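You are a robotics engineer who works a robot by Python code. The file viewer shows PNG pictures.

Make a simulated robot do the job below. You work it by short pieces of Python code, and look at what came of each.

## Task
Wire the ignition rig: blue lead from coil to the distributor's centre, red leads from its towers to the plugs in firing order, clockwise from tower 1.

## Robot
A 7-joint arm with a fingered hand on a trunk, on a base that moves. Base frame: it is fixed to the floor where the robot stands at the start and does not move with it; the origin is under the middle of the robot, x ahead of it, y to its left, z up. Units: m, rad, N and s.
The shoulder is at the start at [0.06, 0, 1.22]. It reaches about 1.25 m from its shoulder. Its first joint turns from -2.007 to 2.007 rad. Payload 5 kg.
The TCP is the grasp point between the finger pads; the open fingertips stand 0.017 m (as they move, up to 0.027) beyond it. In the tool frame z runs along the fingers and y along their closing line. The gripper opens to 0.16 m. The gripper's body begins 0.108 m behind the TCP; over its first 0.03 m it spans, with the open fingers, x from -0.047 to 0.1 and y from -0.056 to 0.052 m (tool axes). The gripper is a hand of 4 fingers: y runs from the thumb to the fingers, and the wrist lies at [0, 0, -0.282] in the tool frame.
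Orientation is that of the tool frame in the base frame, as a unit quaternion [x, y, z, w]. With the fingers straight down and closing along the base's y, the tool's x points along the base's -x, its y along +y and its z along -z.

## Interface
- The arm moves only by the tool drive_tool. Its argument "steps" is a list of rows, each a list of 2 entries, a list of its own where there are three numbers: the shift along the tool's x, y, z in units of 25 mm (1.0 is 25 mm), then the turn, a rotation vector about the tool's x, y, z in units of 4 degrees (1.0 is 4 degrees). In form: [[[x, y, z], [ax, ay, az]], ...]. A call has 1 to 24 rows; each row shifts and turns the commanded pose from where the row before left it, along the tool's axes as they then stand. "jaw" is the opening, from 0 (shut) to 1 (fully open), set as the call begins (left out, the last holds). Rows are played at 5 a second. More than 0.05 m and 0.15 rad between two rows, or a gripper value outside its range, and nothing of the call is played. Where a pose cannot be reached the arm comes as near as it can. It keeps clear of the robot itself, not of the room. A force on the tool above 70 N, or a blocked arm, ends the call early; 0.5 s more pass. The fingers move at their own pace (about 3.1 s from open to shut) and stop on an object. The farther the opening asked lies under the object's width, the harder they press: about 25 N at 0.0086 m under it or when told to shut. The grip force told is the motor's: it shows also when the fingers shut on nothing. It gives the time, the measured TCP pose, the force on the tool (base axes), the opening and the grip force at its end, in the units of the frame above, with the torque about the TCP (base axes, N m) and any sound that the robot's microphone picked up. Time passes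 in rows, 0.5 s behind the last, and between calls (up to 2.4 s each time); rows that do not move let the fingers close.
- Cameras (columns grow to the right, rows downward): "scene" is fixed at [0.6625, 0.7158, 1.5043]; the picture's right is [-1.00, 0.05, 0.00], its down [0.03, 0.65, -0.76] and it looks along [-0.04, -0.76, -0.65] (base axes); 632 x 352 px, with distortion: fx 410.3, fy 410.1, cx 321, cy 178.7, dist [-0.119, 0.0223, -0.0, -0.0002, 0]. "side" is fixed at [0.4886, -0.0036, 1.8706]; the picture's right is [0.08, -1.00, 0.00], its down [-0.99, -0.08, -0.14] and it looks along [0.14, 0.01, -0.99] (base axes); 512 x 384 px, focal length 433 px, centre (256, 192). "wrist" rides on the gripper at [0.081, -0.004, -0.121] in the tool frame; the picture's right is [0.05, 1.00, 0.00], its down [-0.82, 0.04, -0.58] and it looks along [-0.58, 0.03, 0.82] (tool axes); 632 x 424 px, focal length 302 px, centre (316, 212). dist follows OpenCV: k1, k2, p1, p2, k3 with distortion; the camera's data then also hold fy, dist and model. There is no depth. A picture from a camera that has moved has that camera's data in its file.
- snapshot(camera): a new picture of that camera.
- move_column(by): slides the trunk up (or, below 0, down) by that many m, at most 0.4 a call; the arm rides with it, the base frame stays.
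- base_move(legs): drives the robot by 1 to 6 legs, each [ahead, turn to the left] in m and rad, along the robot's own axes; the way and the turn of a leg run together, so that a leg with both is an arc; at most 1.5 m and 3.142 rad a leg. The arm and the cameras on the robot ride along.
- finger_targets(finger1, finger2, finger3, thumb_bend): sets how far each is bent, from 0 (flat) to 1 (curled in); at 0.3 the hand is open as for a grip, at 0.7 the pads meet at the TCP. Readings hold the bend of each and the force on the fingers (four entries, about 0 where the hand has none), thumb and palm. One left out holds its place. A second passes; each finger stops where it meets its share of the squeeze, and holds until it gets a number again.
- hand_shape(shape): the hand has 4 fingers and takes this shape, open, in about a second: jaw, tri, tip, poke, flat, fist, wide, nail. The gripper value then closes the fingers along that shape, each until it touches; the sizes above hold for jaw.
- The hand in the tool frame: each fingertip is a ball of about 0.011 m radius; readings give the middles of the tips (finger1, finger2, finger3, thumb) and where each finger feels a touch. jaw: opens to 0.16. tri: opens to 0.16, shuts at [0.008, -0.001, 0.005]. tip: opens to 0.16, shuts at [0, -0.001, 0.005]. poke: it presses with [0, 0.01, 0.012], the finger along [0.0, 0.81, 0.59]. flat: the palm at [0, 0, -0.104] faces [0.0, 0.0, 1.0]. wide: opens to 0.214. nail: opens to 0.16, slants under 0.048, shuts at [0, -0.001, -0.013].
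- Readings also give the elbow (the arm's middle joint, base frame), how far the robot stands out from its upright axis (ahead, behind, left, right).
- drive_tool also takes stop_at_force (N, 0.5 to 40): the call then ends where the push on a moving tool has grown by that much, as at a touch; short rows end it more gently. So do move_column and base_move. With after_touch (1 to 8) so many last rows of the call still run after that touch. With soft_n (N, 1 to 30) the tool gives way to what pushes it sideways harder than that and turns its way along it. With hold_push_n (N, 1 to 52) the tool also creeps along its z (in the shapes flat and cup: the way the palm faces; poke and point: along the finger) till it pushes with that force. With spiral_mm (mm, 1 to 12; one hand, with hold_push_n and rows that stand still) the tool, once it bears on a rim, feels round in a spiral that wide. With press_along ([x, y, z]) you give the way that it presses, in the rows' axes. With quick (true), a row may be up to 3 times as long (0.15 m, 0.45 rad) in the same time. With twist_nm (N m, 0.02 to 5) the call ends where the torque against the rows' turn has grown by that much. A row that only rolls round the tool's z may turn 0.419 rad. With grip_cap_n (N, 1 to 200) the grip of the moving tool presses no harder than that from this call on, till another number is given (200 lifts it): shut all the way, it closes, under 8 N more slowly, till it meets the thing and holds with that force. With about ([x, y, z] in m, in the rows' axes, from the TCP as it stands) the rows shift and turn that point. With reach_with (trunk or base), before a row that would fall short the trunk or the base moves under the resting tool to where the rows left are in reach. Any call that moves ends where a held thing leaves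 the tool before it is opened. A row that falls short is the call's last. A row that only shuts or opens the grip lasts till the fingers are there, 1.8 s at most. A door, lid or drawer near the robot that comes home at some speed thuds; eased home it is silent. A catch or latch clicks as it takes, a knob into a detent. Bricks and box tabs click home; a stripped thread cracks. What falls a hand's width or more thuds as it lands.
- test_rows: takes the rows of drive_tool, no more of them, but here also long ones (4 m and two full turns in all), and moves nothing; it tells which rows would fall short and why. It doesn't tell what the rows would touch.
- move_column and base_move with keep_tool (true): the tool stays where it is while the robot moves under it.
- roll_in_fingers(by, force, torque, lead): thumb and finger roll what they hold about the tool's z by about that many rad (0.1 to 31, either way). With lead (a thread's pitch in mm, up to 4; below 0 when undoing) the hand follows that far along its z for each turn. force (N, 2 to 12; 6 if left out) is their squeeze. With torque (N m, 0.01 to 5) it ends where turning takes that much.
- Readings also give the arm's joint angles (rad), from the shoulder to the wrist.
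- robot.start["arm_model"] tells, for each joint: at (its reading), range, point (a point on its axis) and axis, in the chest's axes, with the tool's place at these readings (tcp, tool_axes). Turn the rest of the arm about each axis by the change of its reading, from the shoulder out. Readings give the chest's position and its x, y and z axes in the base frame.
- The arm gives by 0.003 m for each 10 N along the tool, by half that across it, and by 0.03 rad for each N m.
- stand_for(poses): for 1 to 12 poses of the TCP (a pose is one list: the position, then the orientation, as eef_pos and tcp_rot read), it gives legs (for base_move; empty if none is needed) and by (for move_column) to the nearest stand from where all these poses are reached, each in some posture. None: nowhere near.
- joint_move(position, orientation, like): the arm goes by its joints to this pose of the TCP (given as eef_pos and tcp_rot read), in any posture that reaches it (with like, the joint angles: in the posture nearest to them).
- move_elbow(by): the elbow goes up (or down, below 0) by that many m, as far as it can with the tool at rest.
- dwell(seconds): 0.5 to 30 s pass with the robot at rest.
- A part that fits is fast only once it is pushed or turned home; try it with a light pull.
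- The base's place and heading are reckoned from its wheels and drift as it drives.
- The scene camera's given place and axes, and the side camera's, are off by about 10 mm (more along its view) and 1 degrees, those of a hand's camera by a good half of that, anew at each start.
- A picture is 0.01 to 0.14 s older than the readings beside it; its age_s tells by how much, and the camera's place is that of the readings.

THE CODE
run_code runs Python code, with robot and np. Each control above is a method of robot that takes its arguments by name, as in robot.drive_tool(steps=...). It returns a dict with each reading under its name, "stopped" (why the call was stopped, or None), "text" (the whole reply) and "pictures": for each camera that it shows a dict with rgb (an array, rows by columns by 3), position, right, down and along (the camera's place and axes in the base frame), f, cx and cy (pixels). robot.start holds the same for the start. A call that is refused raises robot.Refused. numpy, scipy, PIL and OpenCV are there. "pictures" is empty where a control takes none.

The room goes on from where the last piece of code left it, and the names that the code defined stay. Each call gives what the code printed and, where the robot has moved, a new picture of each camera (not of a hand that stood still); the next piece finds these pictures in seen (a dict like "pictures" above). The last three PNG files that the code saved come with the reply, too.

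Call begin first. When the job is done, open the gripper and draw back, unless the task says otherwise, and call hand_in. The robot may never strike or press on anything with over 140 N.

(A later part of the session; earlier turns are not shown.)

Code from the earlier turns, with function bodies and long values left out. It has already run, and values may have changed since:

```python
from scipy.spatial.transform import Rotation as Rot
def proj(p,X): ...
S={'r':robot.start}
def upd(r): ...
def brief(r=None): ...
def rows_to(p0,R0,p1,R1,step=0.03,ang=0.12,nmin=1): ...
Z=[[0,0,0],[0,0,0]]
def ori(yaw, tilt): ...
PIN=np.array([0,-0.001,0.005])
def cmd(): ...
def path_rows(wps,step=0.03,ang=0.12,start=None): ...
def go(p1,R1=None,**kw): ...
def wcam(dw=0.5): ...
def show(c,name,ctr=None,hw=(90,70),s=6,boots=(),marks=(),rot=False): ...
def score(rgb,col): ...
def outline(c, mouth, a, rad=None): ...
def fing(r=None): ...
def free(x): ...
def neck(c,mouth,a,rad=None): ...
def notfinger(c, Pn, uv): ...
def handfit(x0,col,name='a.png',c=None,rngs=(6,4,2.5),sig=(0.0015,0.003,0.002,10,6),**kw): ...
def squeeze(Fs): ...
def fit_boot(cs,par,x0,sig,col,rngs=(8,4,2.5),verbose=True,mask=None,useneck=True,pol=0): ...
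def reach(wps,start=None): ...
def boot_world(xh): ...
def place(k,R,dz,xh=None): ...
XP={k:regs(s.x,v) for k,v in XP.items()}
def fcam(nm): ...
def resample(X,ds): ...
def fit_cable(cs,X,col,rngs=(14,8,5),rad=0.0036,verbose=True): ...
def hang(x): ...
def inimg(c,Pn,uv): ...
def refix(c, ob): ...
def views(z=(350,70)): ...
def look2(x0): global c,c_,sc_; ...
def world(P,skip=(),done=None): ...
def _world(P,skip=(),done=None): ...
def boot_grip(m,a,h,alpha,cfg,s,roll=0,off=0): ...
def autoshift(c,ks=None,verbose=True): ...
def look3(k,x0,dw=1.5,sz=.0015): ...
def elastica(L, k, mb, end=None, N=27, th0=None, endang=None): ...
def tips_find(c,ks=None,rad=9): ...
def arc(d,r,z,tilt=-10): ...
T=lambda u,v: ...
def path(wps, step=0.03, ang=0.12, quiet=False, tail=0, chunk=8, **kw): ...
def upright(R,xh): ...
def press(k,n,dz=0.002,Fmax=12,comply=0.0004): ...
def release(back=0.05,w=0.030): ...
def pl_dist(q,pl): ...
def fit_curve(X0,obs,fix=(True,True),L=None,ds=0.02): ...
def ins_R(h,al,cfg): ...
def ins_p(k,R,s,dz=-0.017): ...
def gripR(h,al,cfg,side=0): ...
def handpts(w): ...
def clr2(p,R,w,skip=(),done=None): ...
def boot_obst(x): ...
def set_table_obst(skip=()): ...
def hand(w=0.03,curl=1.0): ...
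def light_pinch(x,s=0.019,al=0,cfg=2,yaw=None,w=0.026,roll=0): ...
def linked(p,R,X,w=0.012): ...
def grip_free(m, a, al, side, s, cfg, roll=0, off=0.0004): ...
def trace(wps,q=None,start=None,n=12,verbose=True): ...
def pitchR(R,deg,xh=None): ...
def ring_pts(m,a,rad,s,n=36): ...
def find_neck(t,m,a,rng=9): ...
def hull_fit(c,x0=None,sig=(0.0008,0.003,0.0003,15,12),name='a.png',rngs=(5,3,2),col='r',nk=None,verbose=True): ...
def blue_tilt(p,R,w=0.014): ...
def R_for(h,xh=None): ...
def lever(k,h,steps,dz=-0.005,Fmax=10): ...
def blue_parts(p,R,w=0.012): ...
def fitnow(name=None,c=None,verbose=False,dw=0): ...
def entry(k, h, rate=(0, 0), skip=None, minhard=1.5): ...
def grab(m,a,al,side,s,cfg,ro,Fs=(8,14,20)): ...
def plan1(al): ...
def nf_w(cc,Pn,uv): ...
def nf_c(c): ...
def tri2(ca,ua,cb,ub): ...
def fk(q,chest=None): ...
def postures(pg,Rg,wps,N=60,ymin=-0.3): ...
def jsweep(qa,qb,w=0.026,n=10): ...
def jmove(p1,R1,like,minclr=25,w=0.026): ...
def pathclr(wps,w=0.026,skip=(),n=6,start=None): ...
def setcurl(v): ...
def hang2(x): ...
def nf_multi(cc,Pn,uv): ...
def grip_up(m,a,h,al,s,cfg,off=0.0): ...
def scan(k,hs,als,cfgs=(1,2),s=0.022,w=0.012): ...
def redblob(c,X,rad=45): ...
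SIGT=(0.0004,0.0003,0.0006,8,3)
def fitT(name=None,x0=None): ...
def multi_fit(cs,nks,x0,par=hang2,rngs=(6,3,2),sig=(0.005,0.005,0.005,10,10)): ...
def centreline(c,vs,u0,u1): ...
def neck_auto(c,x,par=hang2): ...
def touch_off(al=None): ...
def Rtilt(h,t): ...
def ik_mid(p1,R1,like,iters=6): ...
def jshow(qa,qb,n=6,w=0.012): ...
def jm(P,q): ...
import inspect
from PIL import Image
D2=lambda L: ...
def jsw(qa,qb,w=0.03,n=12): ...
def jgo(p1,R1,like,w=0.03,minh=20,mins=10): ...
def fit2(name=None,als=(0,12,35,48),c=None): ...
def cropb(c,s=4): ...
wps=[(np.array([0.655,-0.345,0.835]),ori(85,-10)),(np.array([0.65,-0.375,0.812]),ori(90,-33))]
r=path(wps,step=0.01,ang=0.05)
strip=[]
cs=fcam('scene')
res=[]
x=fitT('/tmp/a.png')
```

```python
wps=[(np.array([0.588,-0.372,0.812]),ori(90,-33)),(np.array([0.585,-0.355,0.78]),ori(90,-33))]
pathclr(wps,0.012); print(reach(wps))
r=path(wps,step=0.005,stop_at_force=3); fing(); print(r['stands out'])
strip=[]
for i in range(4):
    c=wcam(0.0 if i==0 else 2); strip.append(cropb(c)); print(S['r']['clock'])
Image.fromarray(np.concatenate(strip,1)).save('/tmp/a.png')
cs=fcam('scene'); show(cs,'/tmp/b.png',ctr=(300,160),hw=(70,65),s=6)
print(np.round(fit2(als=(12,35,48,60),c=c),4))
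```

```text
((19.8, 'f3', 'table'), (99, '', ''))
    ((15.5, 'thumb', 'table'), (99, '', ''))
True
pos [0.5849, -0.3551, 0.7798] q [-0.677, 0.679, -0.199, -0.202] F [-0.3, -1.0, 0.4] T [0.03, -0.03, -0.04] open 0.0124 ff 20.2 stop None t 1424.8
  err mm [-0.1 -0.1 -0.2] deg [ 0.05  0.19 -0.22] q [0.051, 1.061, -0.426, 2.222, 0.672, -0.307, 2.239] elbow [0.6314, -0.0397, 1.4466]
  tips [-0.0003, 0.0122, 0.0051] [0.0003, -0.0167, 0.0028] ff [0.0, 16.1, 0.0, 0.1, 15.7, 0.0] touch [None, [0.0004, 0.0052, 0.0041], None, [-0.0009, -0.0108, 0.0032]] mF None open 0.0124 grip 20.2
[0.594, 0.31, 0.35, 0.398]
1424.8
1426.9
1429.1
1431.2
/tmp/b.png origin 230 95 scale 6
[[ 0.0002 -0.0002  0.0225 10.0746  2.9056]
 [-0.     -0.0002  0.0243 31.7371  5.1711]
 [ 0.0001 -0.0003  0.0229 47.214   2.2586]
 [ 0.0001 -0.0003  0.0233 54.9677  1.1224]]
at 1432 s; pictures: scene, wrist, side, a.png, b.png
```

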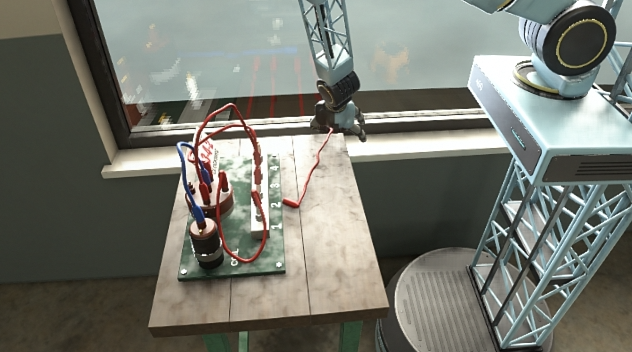

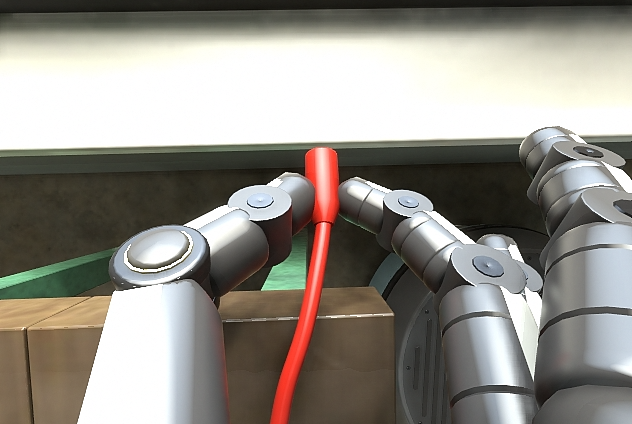

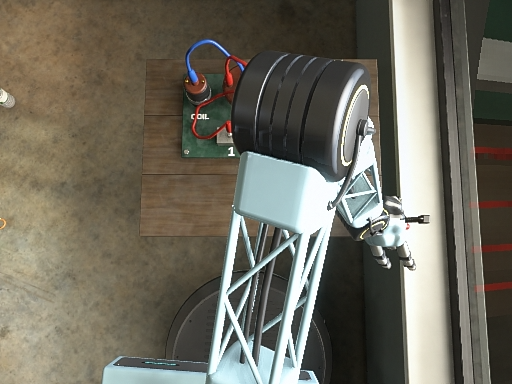

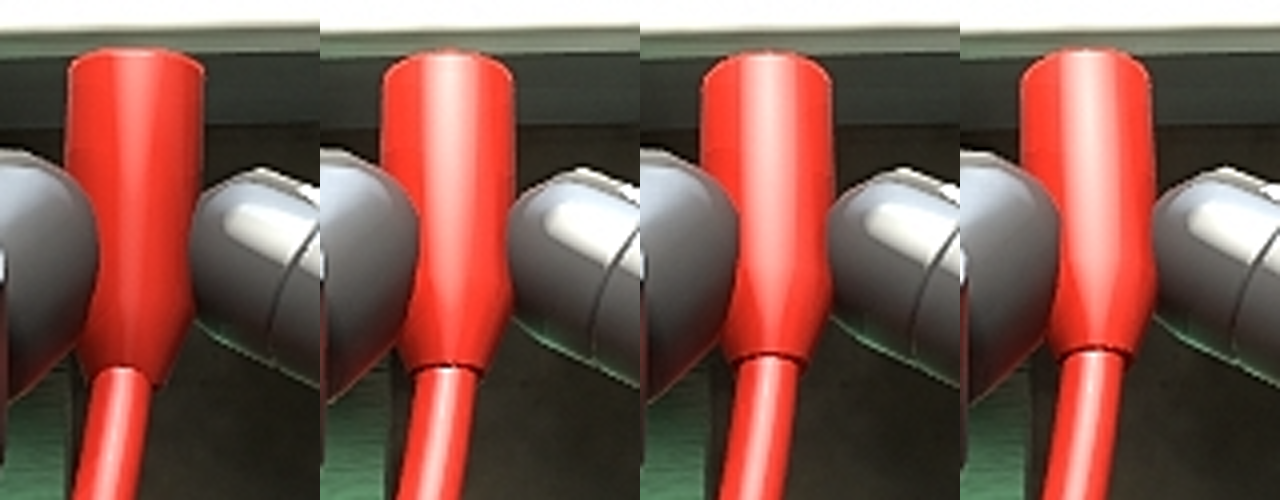

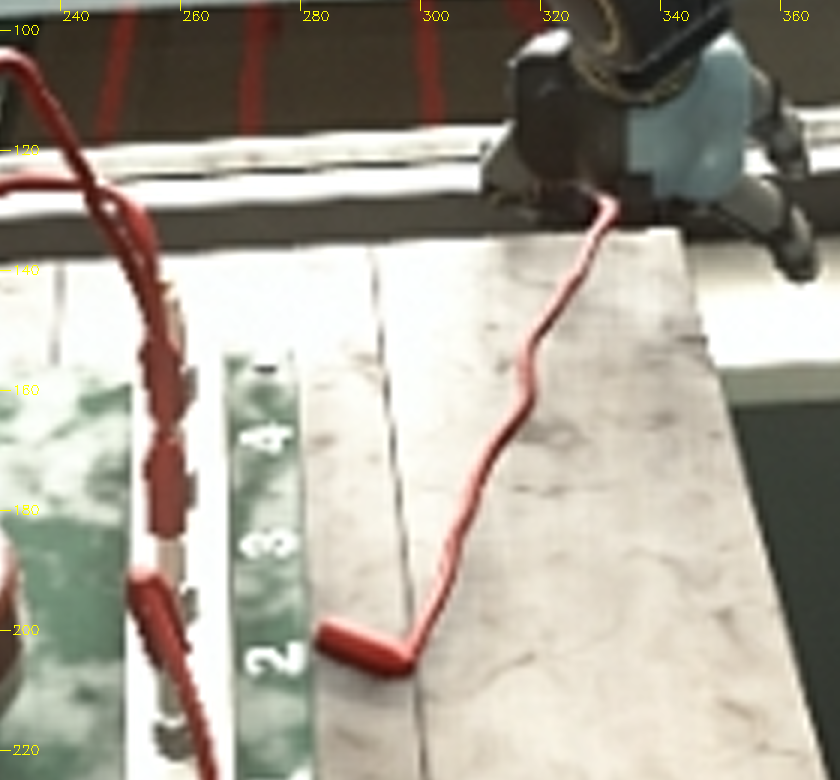

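```python
p,R=cmd(); fing()
go(np.array([0.588,-0.351,0.802]),R,step=0.008,quiet=True); fing()
upd(robot.drive_tool(steps=[Z]*6,jaw=0.032/0.16,grip_cap_n=200)); fing()
c1=wcam(1.0)
p,R=cmd(); go(p+[0,0.01,0.06],ori(90,-22),step=0.012); c2=wcam(1.0)
show(c1,'/tmp/a.png',ctr=(326,200),hw=(70,80),s=5); show(c2,'/tmp/b.png',ctr=(326,200),hw=(70,80),s=5)
```

```text
tips [0.0005, 0.0134, 0.0047] [0.0003, -0.0167, 0.0028] ff [0.0, 17.2, 0.0, 0.0, 17.5, 0.0] touch [None, [0.0003, 0.0053, 0.0057], None, [-0.0006, -0.0105, 0.0032]] mF [0.14, 0.05, 0.41] open 0.0125 grip 19.4
  tips [0.0005, 0.0134, 0.0047] [-0.0003, -0.0165, 0.002] ff [0.0, 16.8, 0.1, 0.0, 17.1, 0.0] touch [None, [-0.0001, 0.0058, 0.005], None, [0.0002, -0.0107, 0.0028]] mF None open 0.0124 grip 19.6
  tips [-0.0001, 0.026, 0.0061] [0.0001, -0.0283, 0.004] ff [0.0, 0.0, 0.1, 0.1, 0.1, 0.0] touch None mF [-0.01, -0.03, -0.11] open 0.0321 grip 0.1
pos [0.5881, -0.3405, 0.8619] q [0.696, -0.692, 0.138, 0.136] F [0.5, -0.3, -0.6] T [0.01, 0.03, 0.0] open 0.0321 ff 0.1 stop None t 1440.4
  err mm [-0.1  0.7 -0.3] deg [-0.33 -0.1   0.35] q [0.129, 0.81, -0.44, 2.274, 0.592, -0.072, 2.126] elbow [0.5595, -0.0672, 1.5555]
/tmp/a.png origin 256 120 scale 5
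/tmp/b.png origin 256 120 scale 5
at 1441 s; pictures: scene, wrist, side, a.png, b.png
```

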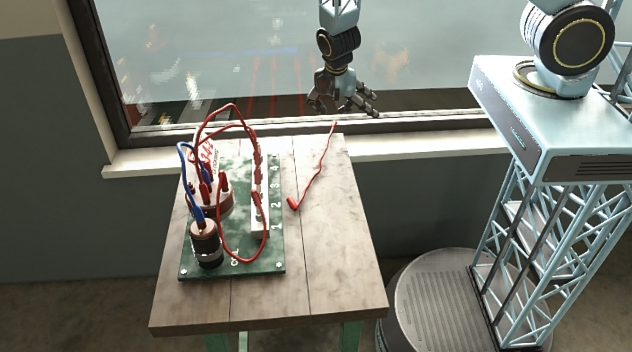

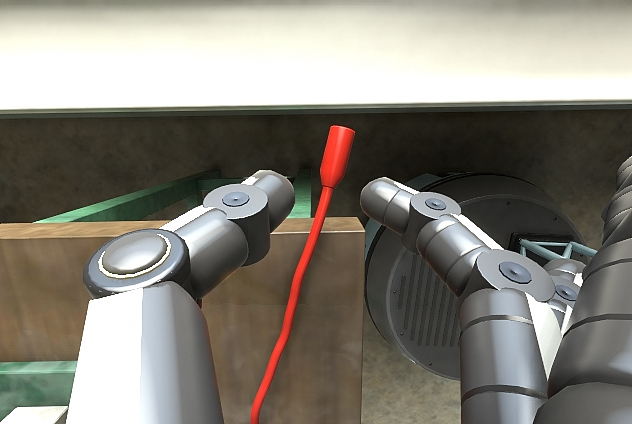

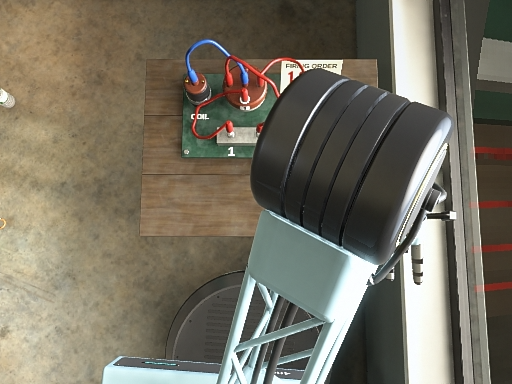

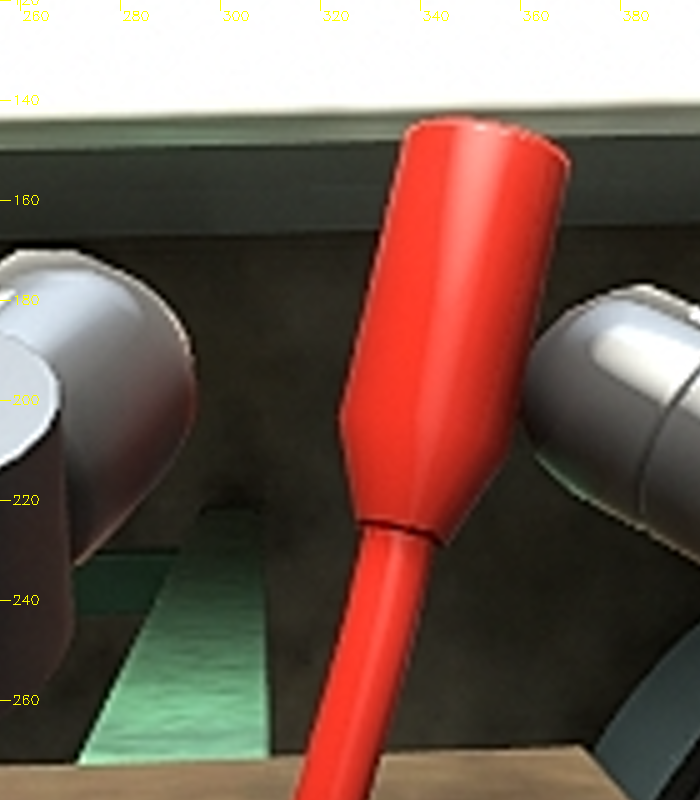

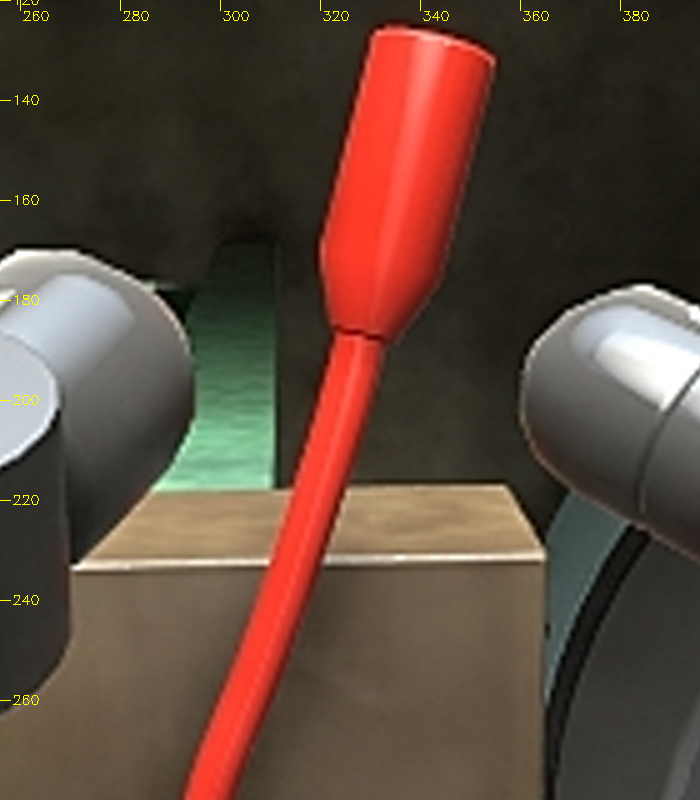

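```python
nk,d=tri2(c1,(336,227),c2,(327.5,187)); print(nk,d)
x0=np.array([nk[0]-0.009,nk[1]-0.038,nk[2]-0.008,-103,12])
x=fit_boot([c2],free,x0,[0.004,0.004,0.003,8,6],'r',mask=nf_multi,rngs=(12,6,3)); m,a=free(x)
pg,Rg=grip_free(m,a,50,0,0.023,1,0,0.001); pp=pg-Rg[:,2]*0.035
pathclr([(pp,Rg),(pg,Rg)],0.028)
go(pp,Rg,step=0.015); c3=wcam(0.5)
x=fit_boot([c2,c3],free,x,[0.004,0.004,0.005,6,8],'r',mask=nf_multi,rngs=(10,6,3)); m,a=free(x); x4=x.copy()
for c_,n_ in ((c2,'a'),(c3,'b')): show(c_,f'/tmp/{n_}.png',ctr=proj(c_,m-a*0.02),hw=(50,55),s=7,boots=[(m,a)])
xt=np.array([0.0002,-0.0005,0.0225,45,-2]); pg,Rg=grip_free(m,a,50,0,0.023,1,0,0.001)
R4=R_for(42,xt); p4=place('P4',R4,0.012,xt)
Rm=Rot.from_rotvec(0.55*Rot.from_matrix(R4@Rg.T).as_rotvec()).as_matrix()@Rg
wps=[(pg,Rg),(pg+[0.015,0.03,0.055],Rg),(np.array([0.68,-0.22,0.94]),Rm),(p4+[-0.012,-0.01,0.012],R4),(p4,R4),(place('P4',R4,-0.018,xt),R4)]
pathclr(wps,0.012,skip=('P4',)); trace(wps)
```

```text
[ 0.5859 -0.3435  0.8256] 0.0009120505113522104
fit [   0.5771   -0.3784    0.7944 -101.5908   12.7093] n [32] [11] med px 0.2
    ((25.2, 'ftip', 'table'), (99, '', ''))
    ((22.4, 'ftip', 'table'), (99, '', ''))
pos [0.5845, -0.3328, 0.8322] q [-0.599, 0.735, -0.203, -0.245] F [-0.4, -0.1, -0.2] T [0.04, -0.04, 0.01] open 0.0321 ff 0.0 stop None t 1442.5
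  err mm [-0.9 -0.1 -0.1] deg [ 0.13 -0.31  0.04] q [-0.307, 1.121, -0.731, 2.227, 0.915, 0.0, 2.337] elbow [0.6325, 0.1125, 1.4264]
fit [   0.5768   -0.3779    0.7901 -101.7947   13.7707] n [32, 32] [11, 11] med px 0.27
/tmp/a.png origin 285 103 scale 7
/tmp/b.png origin 274 109 scale 7
    ((19.8, 'finger', 'table'), (99, '', ''))
    ((21.0, 'ftip', 'table'), (99, '', ''))
    ((42.2, 'f3', 'table'), (99, '', ''))
    ((49.9, 'f3', 'P3'), (47.8, 'f3', 'r3'))
    ((35.0, 'f3', 'P3'), (34.6, 'f3', 'r3'))
    ((27.4, 'f3', 'P3'), (30.4, 'f3', 'r2'))
   [ 0.58 -0.35  0.8 ] q [-0.19  1.14 -0.65  2.18  0.89 -0.06  2.33] elbow [0.64 0.06 1.41] err 0.0
   [ 0.6  -0.32  0.86] q [-0.37  1.11 -0.81  2.22  0.91  0.09  2.34] elbow [0.62 0.14 1.44] err 0.1
   [ 0.68 -0.22  0.94] q [ 0.05  0.65 -0.51  2.19  1.1   0.5   2.22] elbow [ 0.51 -0.04  1.61] err 0.1
   [ 0.77 -0.14  0.95] q [ 0.36  0.75 -0.22  2.14  1.6   0.89  2.01] elbow [ 0.52 -0.14  1.58] err 0.1
   [ 0.79 -0.13  0.94] q [ 0.35  0.77 -0.21  2.12  1.63  0.88  2.  ] elbow [ 0.53 -0.14  1.57] err 0.1
   [ 0.79 -0.13  0.91] q [ 0.36  0.83 -0.2   2.1   1.68  0.88  1.95] elbow [ 0.55 -0.15  1.54] err 0.1
at 1443 s; pictures: scene, wrist, side, a.png, b.png
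```

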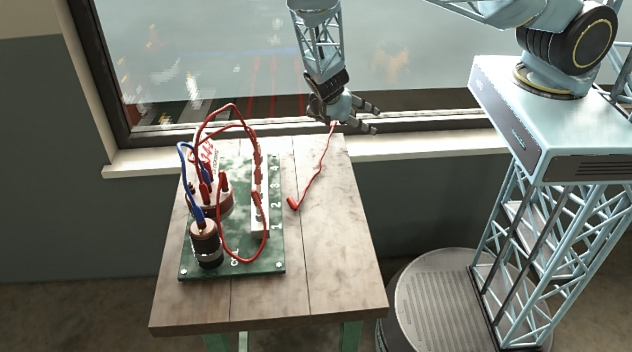

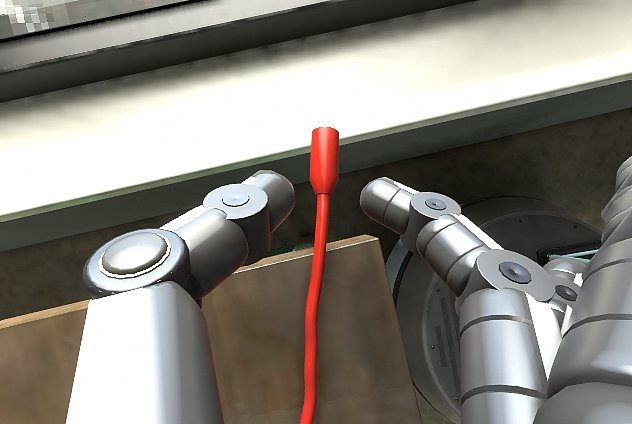

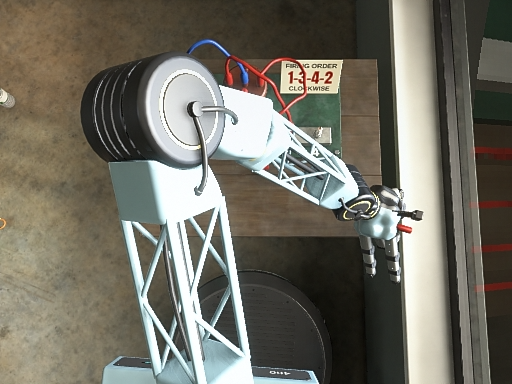

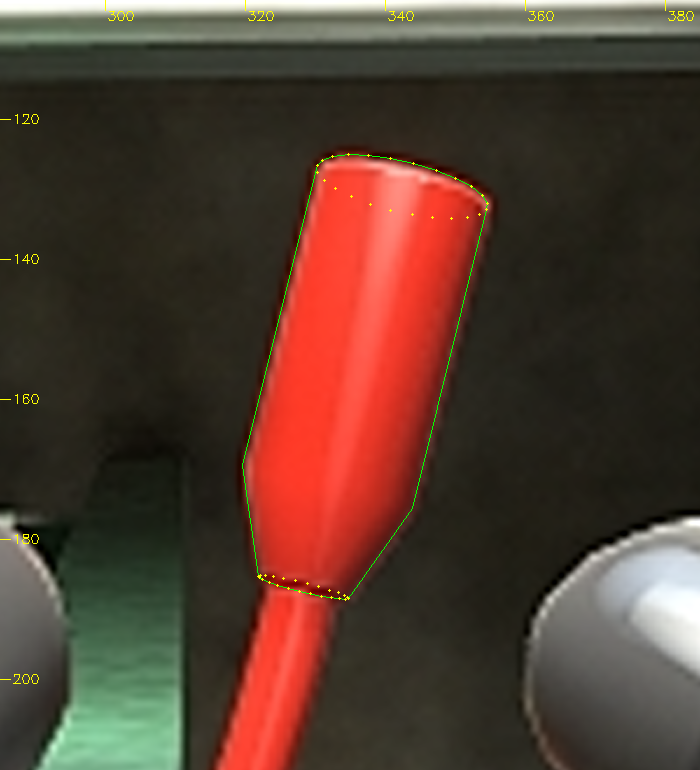

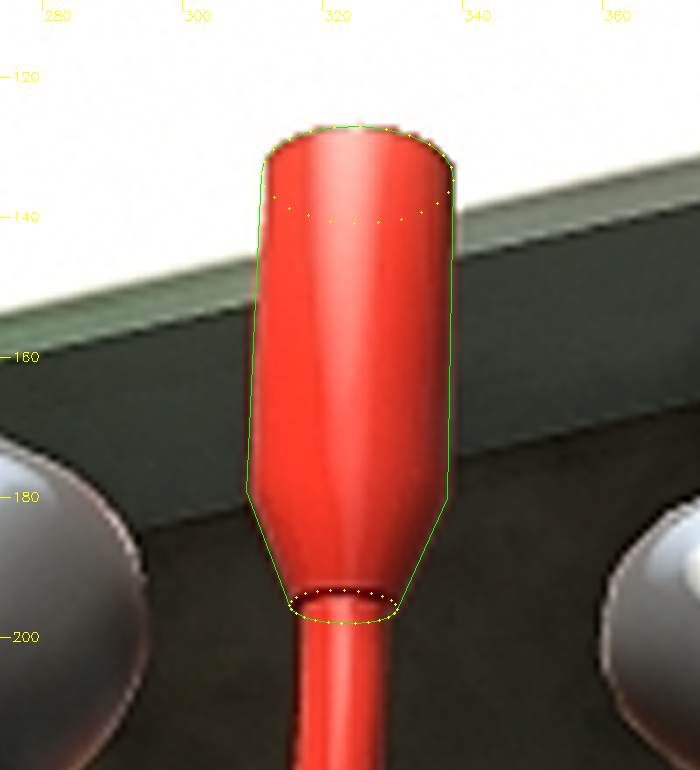

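```python
upd(robot.drive_tool(steps=[Z]*2,jaw=0.027/0.16,grip_cap_n=200))
pg,Rg=grip_free(m,a,50,0,0.021,1,0,0.001)
path([(pg-Rg[:,2]*0.02,Rg),(pg,Rg)],step=0.008,stop_at_force=3,tail=2)
c4=wcam(0.5)
x=fit_boot([c2,c3,c4],free,x4,[0.003,0.003,0.003,4,4],'r',mask=nf_multi,rngs=(6,4,2.5)); m,a=free(x)
show(c4,'/tmp/b.png',ctr=proj(c4,m-a*0.02),hw=(60,60),s=7,boots=[(m,a)])
pg2,Rg2=grip_free(m,a,50,0,0.021,1,0,0.001); d=(pg2-cmd()[0])*1000; print(d,np.degrees(Rot.from_matrix(Rg2@cmd()[1].T).as_rotvec()))
if np.abs(d).max()<3:
    go(pg2+[0.0004,0,0],Rg2,step=0.002,ang=0.03,tail=1,quiet=True)
    r=upd(robot.drive_tool(steps=[Z]*7,jaw=0,grip_cap_n=3)); fing()
    S['xh']=np.array([0.0002,-0.0005,0.0205,49,0])
    gap=r['fingertips'][1][1]-r['fingertips'][3][1]; off=touch_off(); print('gap',gap,'off',off)
    if off is not None and abs(off)<2.5 and gap>0.034:
        squeeze((8,14,20)); print('off',touch_off())
    import time; t0=time.time(); x=fitT('/tmp/a.png'); print('fit time',time.time()-t0)
```

```text
pos [0.5813, -0.3548, 0.7999] q [-0.601, 0.735, -0.197, -0.242] F [-0.3, -0.9, -0.1] T [0.02, 0.01, -0.04] open 0.0269 ff 0.1 stop None t 1446.2
  err mm [ 0.8  0.3 -0.2] deg [-0.14  0.1   0.32] q [-0.185, 1.143, -0.646, 2.183, 0.897, -0.068, 2.314] elbow [0.6442, 0.0606, 1.4129]
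fit [   0.5763   -0.3781    0.7901 -101.7848   13.342 ] n [32, 32, 32] [11, 11, 10] med px 0.74
/tmp/b.png origin 266 137 scale 7
[-0.7513 -0.2061 -0.0824] [-0.3636  0.0453 -0.1161]
  tips [0.0004, 0.0176, 0.0068] [0.0001, -0.0197, 0.004] ff [0.0, 3.4, 0.0, 0.1, 3.5, 0.1] touch [None, [-0.0009, 0.0082, 0.0066], None, [0.0009, -0.0078, 0.0036]] mF [-0.08, -0.01, 0.28] open 0.0115 grip 3.1
gap 0.0373 off -0.0
  tips [0.0007, 0.0155, 0.0066] [-0.0007, -0.0168, 0.0039] ff [0.0, 18.5, 0.0, 0.0, 18.5, 0.1] touch [None, [0.0, 0.0084, 0.0055], None, [-0.0006, -0.0077, 0.0033]] mF [0.14, -0.18, 0.13] open 0.0114 grip 19.8
off -0.6
/tmp/a.png origin 236 130 scale 6
t 1452.8 xh [-0.      0.0006  0.0209 49.0368 -1.3304]
fit time 2.011422634124756
at 1453 s; pictures: scene, wrist, side, b.png, a.png
```

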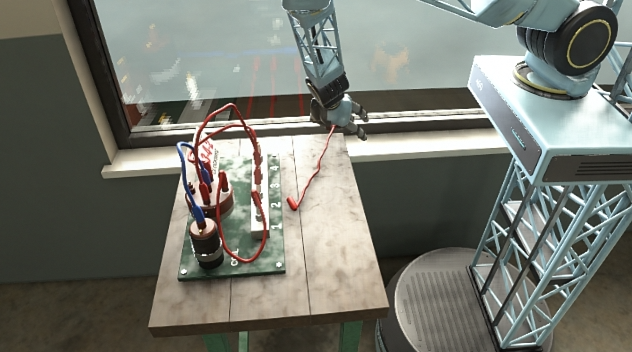

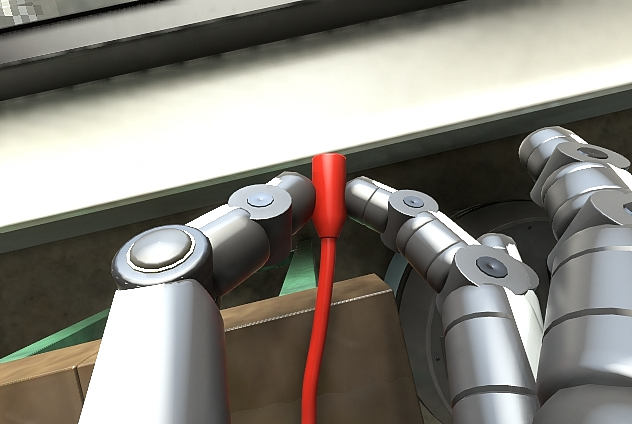

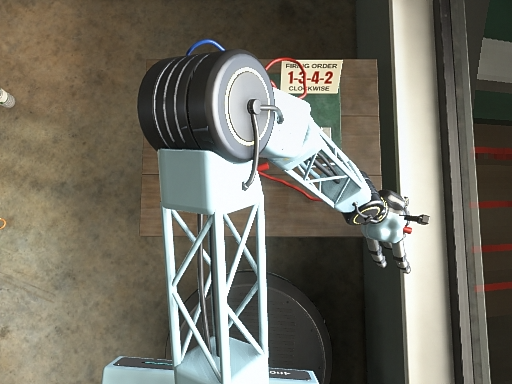

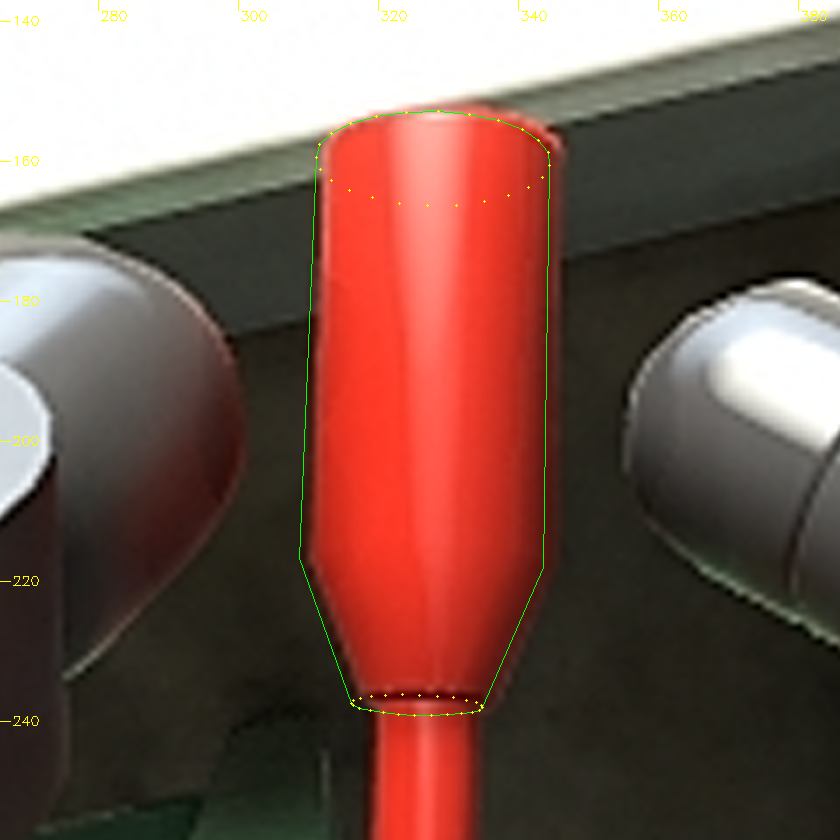

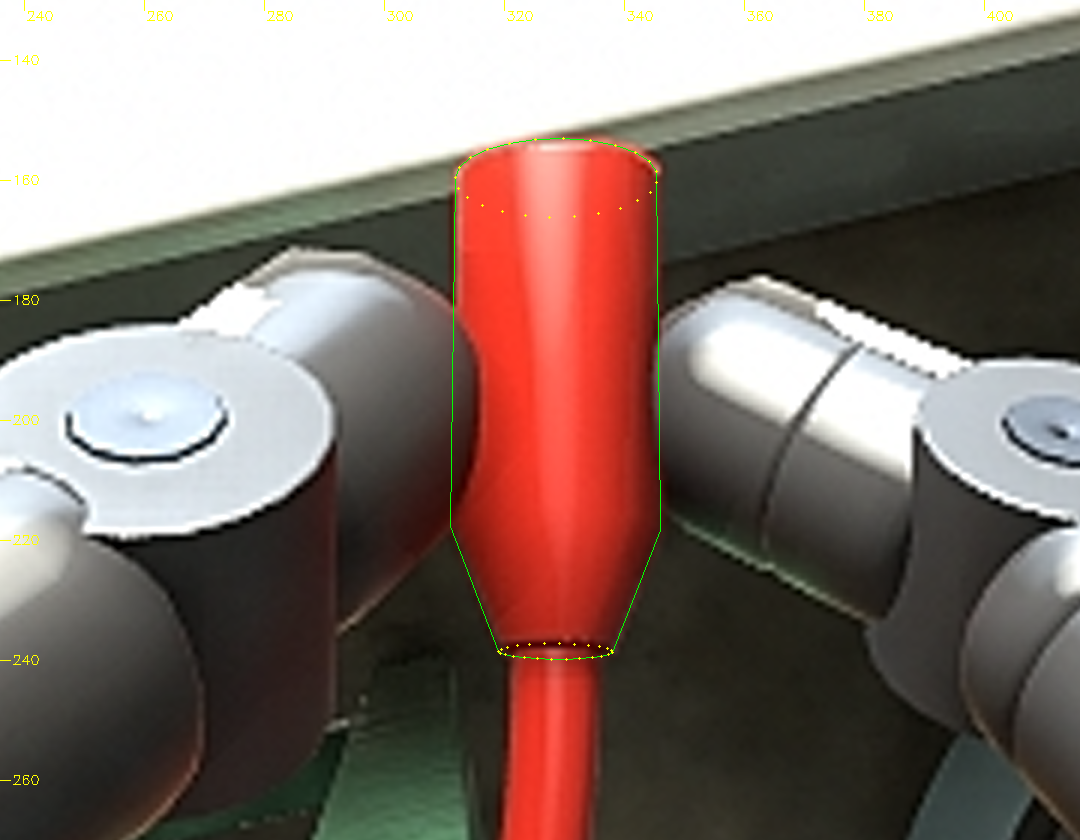

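```python
t0=time.time(); c=wcam(0); t1=time.time(); x0=S['xh'].copy()
x=handfit(x0,'r',None,c=c,sig=SIGT,rngs=(4,2.5),verbose=False); t2=time.time(); print(t1-t0,t2-t1,x)
t0=time.time(); r=robot.dwell(seconds=0.5); t1=time.time(); print('dwell',t1-t0,r['clock'],list(r['pictures']))
t0=time.time(); r=upd(robot.drive_tool(steps=[Z])); t1=time.time(); print('drive',t1-t0,r['clock'],list(r['pictures']))
t0=time.time(); s_=robot.snapshot(camera='wrist'); t1=time.time(); print('snap',t1-t0,s_['text'],s_.get('taken'),{k:v for k,v in s_['pictures']['wrist'].items() if k!='rgb'})
t0=time.time(); r=upd(robot.drive_tool(steps=[Z])); t1=time.time(); print('drive',t1-t0,r['clock'],list(r['pictures']))
t0=time.time(); clr2(*cmd(),0.012); print('clr',time.time()-t0)
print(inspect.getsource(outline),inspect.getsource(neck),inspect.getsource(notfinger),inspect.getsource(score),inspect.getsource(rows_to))
```

```text
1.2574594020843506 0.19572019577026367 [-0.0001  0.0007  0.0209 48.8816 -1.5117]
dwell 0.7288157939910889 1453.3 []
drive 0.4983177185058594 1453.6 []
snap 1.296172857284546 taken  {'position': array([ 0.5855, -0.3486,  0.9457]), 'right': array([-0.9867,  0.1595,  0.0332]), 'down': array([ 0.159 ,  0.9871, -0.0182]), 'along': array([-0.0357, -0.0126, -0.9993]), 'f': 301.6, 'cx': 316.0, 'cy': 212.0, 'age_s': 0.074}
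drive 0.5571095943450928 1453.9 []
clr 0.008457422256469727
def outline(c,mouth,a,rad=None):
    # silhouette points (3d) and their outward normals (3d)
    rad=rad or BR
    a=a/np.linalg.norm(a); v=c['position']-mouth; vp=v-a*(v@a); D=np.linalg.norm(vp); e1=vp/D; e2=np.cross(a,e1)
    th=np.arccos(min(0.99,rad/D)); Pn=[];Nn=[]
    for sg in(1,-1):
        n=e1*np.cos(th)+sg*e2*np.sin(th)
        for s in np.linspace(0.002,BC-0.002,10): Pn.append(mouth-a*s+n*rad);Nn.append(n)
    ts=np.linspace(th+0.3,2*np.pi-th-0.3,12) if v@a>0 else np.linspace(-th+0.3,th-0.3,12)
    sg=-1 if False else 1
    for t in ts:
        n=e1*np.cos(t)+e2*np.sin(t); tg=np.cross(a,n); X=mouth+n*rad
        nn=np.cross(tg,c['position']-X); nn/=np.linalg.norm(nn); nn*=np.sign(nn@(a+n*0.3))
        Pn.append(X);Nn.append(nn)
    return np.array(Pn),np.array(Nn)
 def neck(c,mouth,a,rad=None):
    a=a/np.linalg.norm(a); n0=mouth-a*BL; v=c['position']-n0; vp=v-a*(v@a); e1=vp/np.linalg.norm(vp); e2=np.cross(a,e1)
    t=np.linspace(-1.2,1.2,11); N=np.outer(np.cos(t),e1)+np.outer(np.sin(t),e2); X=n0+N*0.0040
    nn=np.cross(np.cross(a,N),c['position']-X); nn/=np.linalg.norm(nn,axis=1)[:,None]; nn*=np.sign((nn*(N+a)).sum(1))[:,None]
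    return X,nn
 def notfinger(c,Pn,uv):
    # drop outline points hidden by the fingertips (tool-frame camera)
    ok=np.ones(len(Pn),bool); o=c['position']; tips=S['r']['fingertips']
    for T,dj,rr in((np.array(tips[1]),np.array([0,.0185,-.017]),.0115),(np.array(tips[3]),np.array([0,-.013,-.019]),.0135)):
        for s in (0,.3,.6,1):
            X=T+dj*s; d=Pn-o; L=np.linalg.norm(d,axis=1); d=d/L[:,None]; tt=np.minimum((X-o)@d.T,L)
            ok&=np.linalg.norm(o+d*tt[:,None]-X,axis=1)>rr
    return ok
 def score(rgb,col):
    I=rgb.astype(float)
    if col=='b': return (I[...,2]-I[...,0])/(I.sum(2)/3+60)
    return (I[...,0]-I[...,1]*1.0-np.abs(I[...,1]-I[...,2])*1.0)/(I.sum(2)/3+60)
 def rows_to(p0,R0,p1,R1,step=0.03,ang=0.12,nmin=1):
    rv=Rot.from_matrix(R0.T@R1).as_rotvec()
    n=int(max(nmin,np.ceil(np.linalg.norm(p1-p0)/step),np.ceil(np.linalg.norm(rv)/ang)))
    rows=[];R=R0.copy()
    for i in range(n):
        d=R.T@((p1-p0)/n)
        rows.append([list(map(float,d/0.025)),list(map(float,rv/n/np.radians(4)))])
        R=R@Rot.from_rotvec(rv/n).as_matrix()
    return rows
at 1454 s; pictures: scene, wrist, side
```

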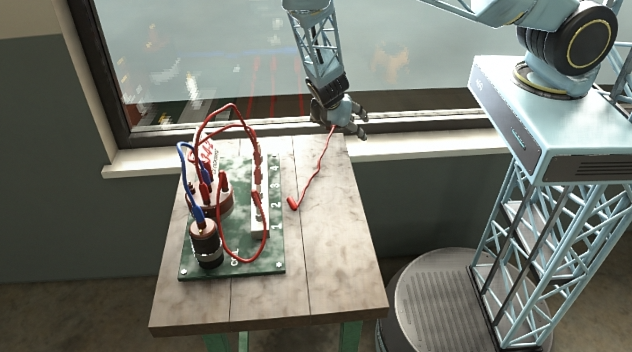

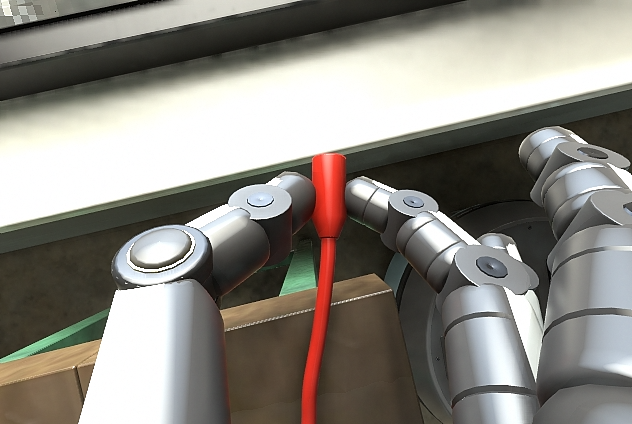

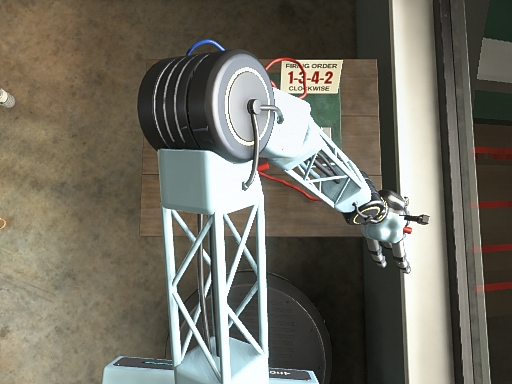

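```python
def fq(x0):
    c=wcam(0); S['c']=c; return handfit(np.array(x0,float),'r',None,c=c,sig=(0.0004,0.0003,0.0004,6,3),rngs=(5,2.5),verbose=False).copy(),c
x0=S['xh'].copy(); xt=x0.copy(); xt[3]-=4; xt[4]-=2; p,R=cmd(); H4=42
R4=R_for(H4,xt); p4=place('P4',R4,0.009,xt)
Rm=Rot.from_rotvec(0.5*Rot.from_matrix(R4@R.T).as_rotvec()).as_matrix()@R
wps=[(p+[0.015,0.03,0.055],R),(np.array([0.68,-0.22,0.93]),Rm),(p4+[-0.012,-0.01,0.010],R4),(p4,R4)]
print(len(path_rows(wps,0.035,0.125)[0]))
r=path(wps,step=0.035,ang=0.125,chunk=24,quiet=True); ta=r['clock']
x1,ca=fq(xt); ma=boot_world(x1)
loss=x0[3]-x1[3]; x=x1.copy(); x[3]-=np.clip(1.1*loss,-4,8)
R=R_for(H4,x)
if 25<x[3]<60 and not r['stopped']:
    r=path([(place('P4',R,0.003,x),R),(place('P4',R,-0.005,x),R)],step=0.004,ang=0.08,stop_at_force=3,quiet=True)
    x2,cb=fq(x)
    print(ta,x1,r['clock'],x2); brief(); fing(); print(((boot_world(x2)[0]-XP['P4'])*1000).round(1),boot_world(x2)[1])
    show(cb,'/tmp/b.png',ctr=(328,180),hw=(60,75),s=6,marks=[XP['P4']],boots=[boot_world(x2)])
show(ca,'/tmp/a.png',ctr=(328,180),hw=(60,75),s=6,marks=[XP['P4']],boots=[ma])
```

```text
17
  >> ["stopped in row 5: the force on the tool changed by as much as was asked; the commanded pose now lies on the row's line, as far along as the tool got"]
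1457.8 [-0.0004  0.0002  0.0207 45.009  -0.7746] 1460.2 [-0.0003 -0.0001  0.0207 44.7715  1.711 ]
pos [0.7868, -0.1308, 0.9192] q [-0.321, 0.851, 0.156, 0.386] F [-1.1, 2.7, 0.1] T [0.04, 0.01, 0.01] open 0.0113 ff 20.1 stop stopped in row 5: the force on the tool changed by as much as was asked; the commanded pose now lies on the row's line, as far along as the tool got t 1460.2
  tips [0.0007, 0.0155, 0.0066] [-0.0003, -0.0176, 0.003] ff [0.0, 20.0, 0.0, 0.0, 17.3, 0.1] touch [None, [-0.0002, 0.0094, 0.0057], None, [0.0003, -0.0078, 0.0037]] mF None open 0.0113 grip 20.1
[ 0.2  2.1 -5.2] [ 0.0197  0.0814 -0.9965]
/tmp/b.png origin 268 105 scale 6
/tmp/a.png origin 268 105 scale 6
at 1460 s; pictures: scene, wrist, side, b.png, a.png
```

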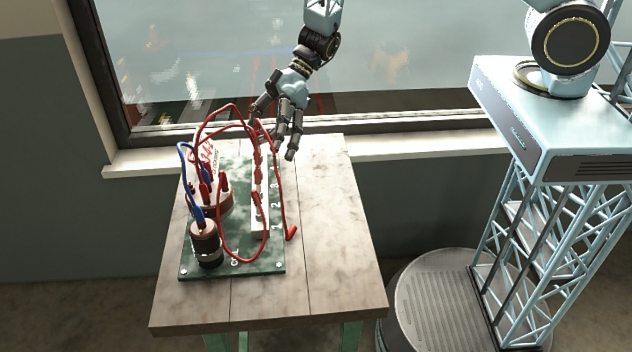

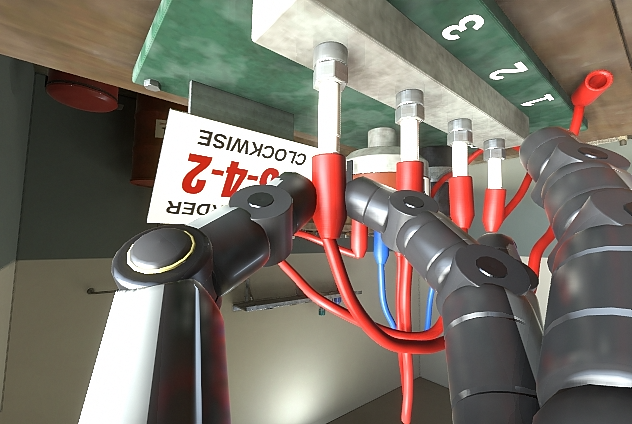

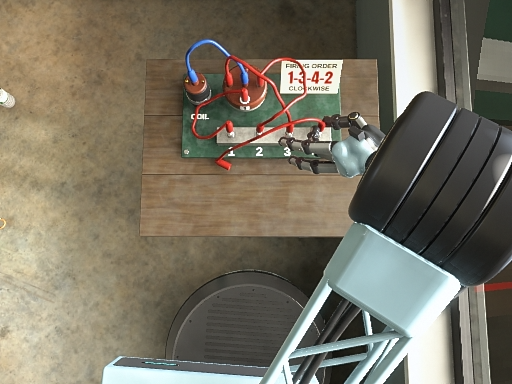

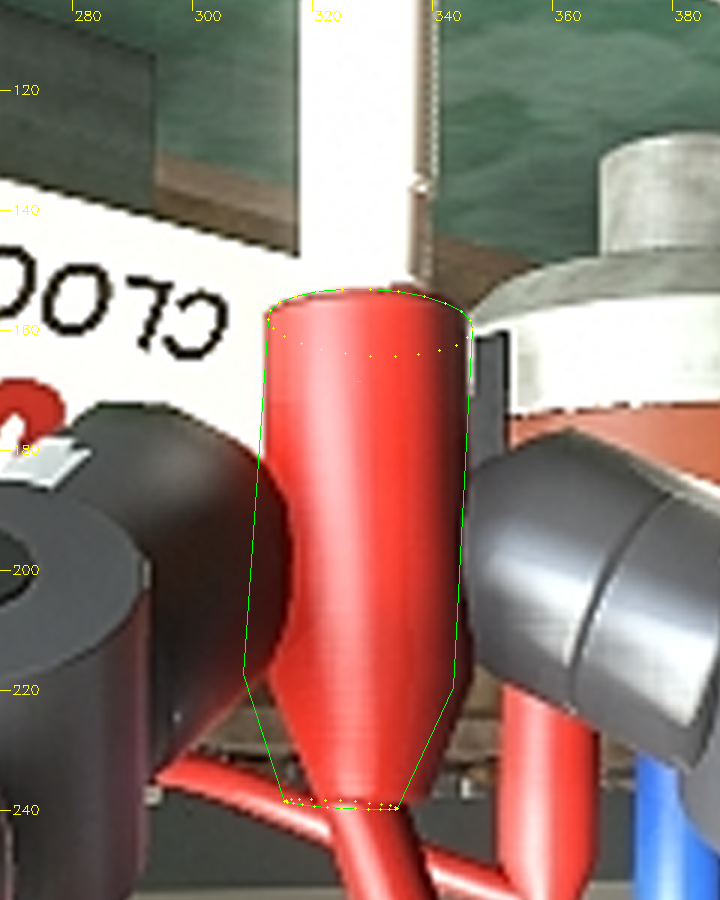

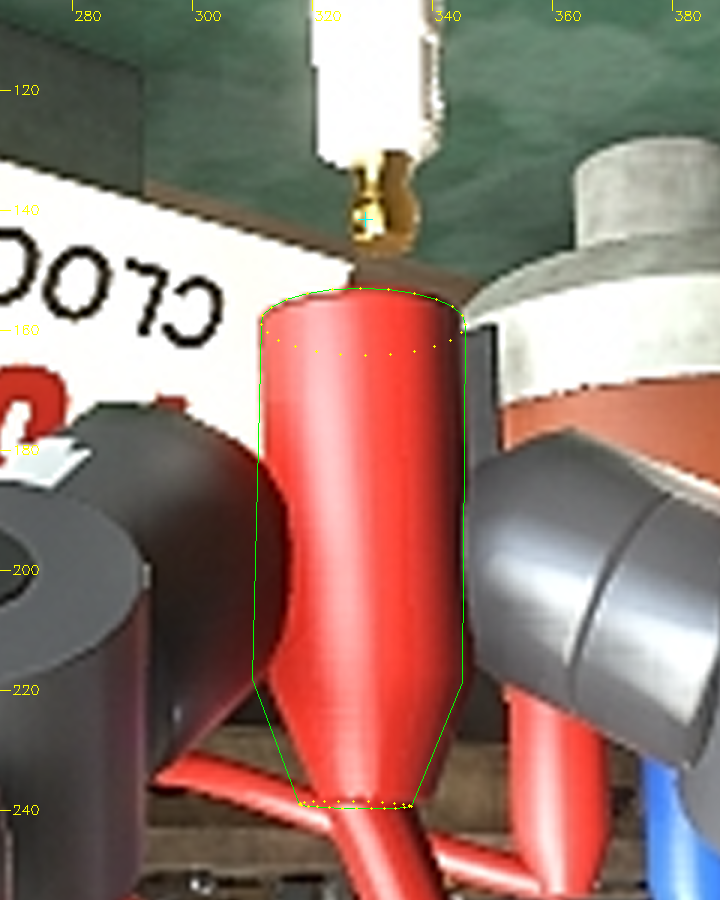

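```python
S['xh']=np.array([-0.0003,0.0004,0.0207,41,-2.5])
p,R=cmd(); p1=p+[-0.0004,0.001,0]; r=go(p1,R,step=0.001,tail=3,quiet=True); S['cmd']=(p1,R); fing()
sn=press('P4',7,0.002,Fmax=13); fing()
x,c=fq(S['xh']); show(c,'/tmp/a.png',ctr=(328,170),hw=(70,85),s=5,marks=[XP['P4']],boots=[boot_world(x)]); print(x)
```

```text
tips [0.0007, 0.0155, 0.0066] [-0.0003, -0.0176, 0.003] ff [0.0, 19.7, 0.0, 0.0, 18.0, 0.0] touch [None, [0.0001, 0.0096, 0.0069], None, [-0.0004, -0.0071, 0.0036]] mF [-1.04, 1.54, 0.51] open 0.0113 grip 20.2
depth -7.2 z 0.9181 F [0.68, 0.44, 2.52] open 0.0112 None
depth -9.2 z 0.9155 F [0.3, 0.72, 4.05] open 0.0112 None
depth -11.2 z 0.9142 F [0.54, 0.19, 6.21] open 0.0113 None
depth -13.2 z 0.9137 F [-0.08, 1.2, 9.14] open 0.0114 None
depth -15.2 z 0.912 F [0.59, -0.43, 11.55] open 0.0115 None
  >> ['heard: snap']
depth -17.2 z 0.9081 F [-0.54, -0.39, 8.22] open 0.0115 None
  tips [0.0007, 0.0155, 0.0066] [-0.0003, -0.0176, 0.003] ff [0.0, 20.6, 0.0, 0.1, 21.4, 0.1] touch [None, [-0.0001, 0.0077, 0.0048], None, [-0.0003, -0.0078, 0.0037]] mF [-0.54, -0.39, 8.22] open 0.0115 grip 20.1
/tmp/a.png origin 258 85 scale 5
[-0.0003  0.0002  0.0203 41.4216 -0.307 ]
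at 1469 s; pictures: scene, wrist, side, a.png
```

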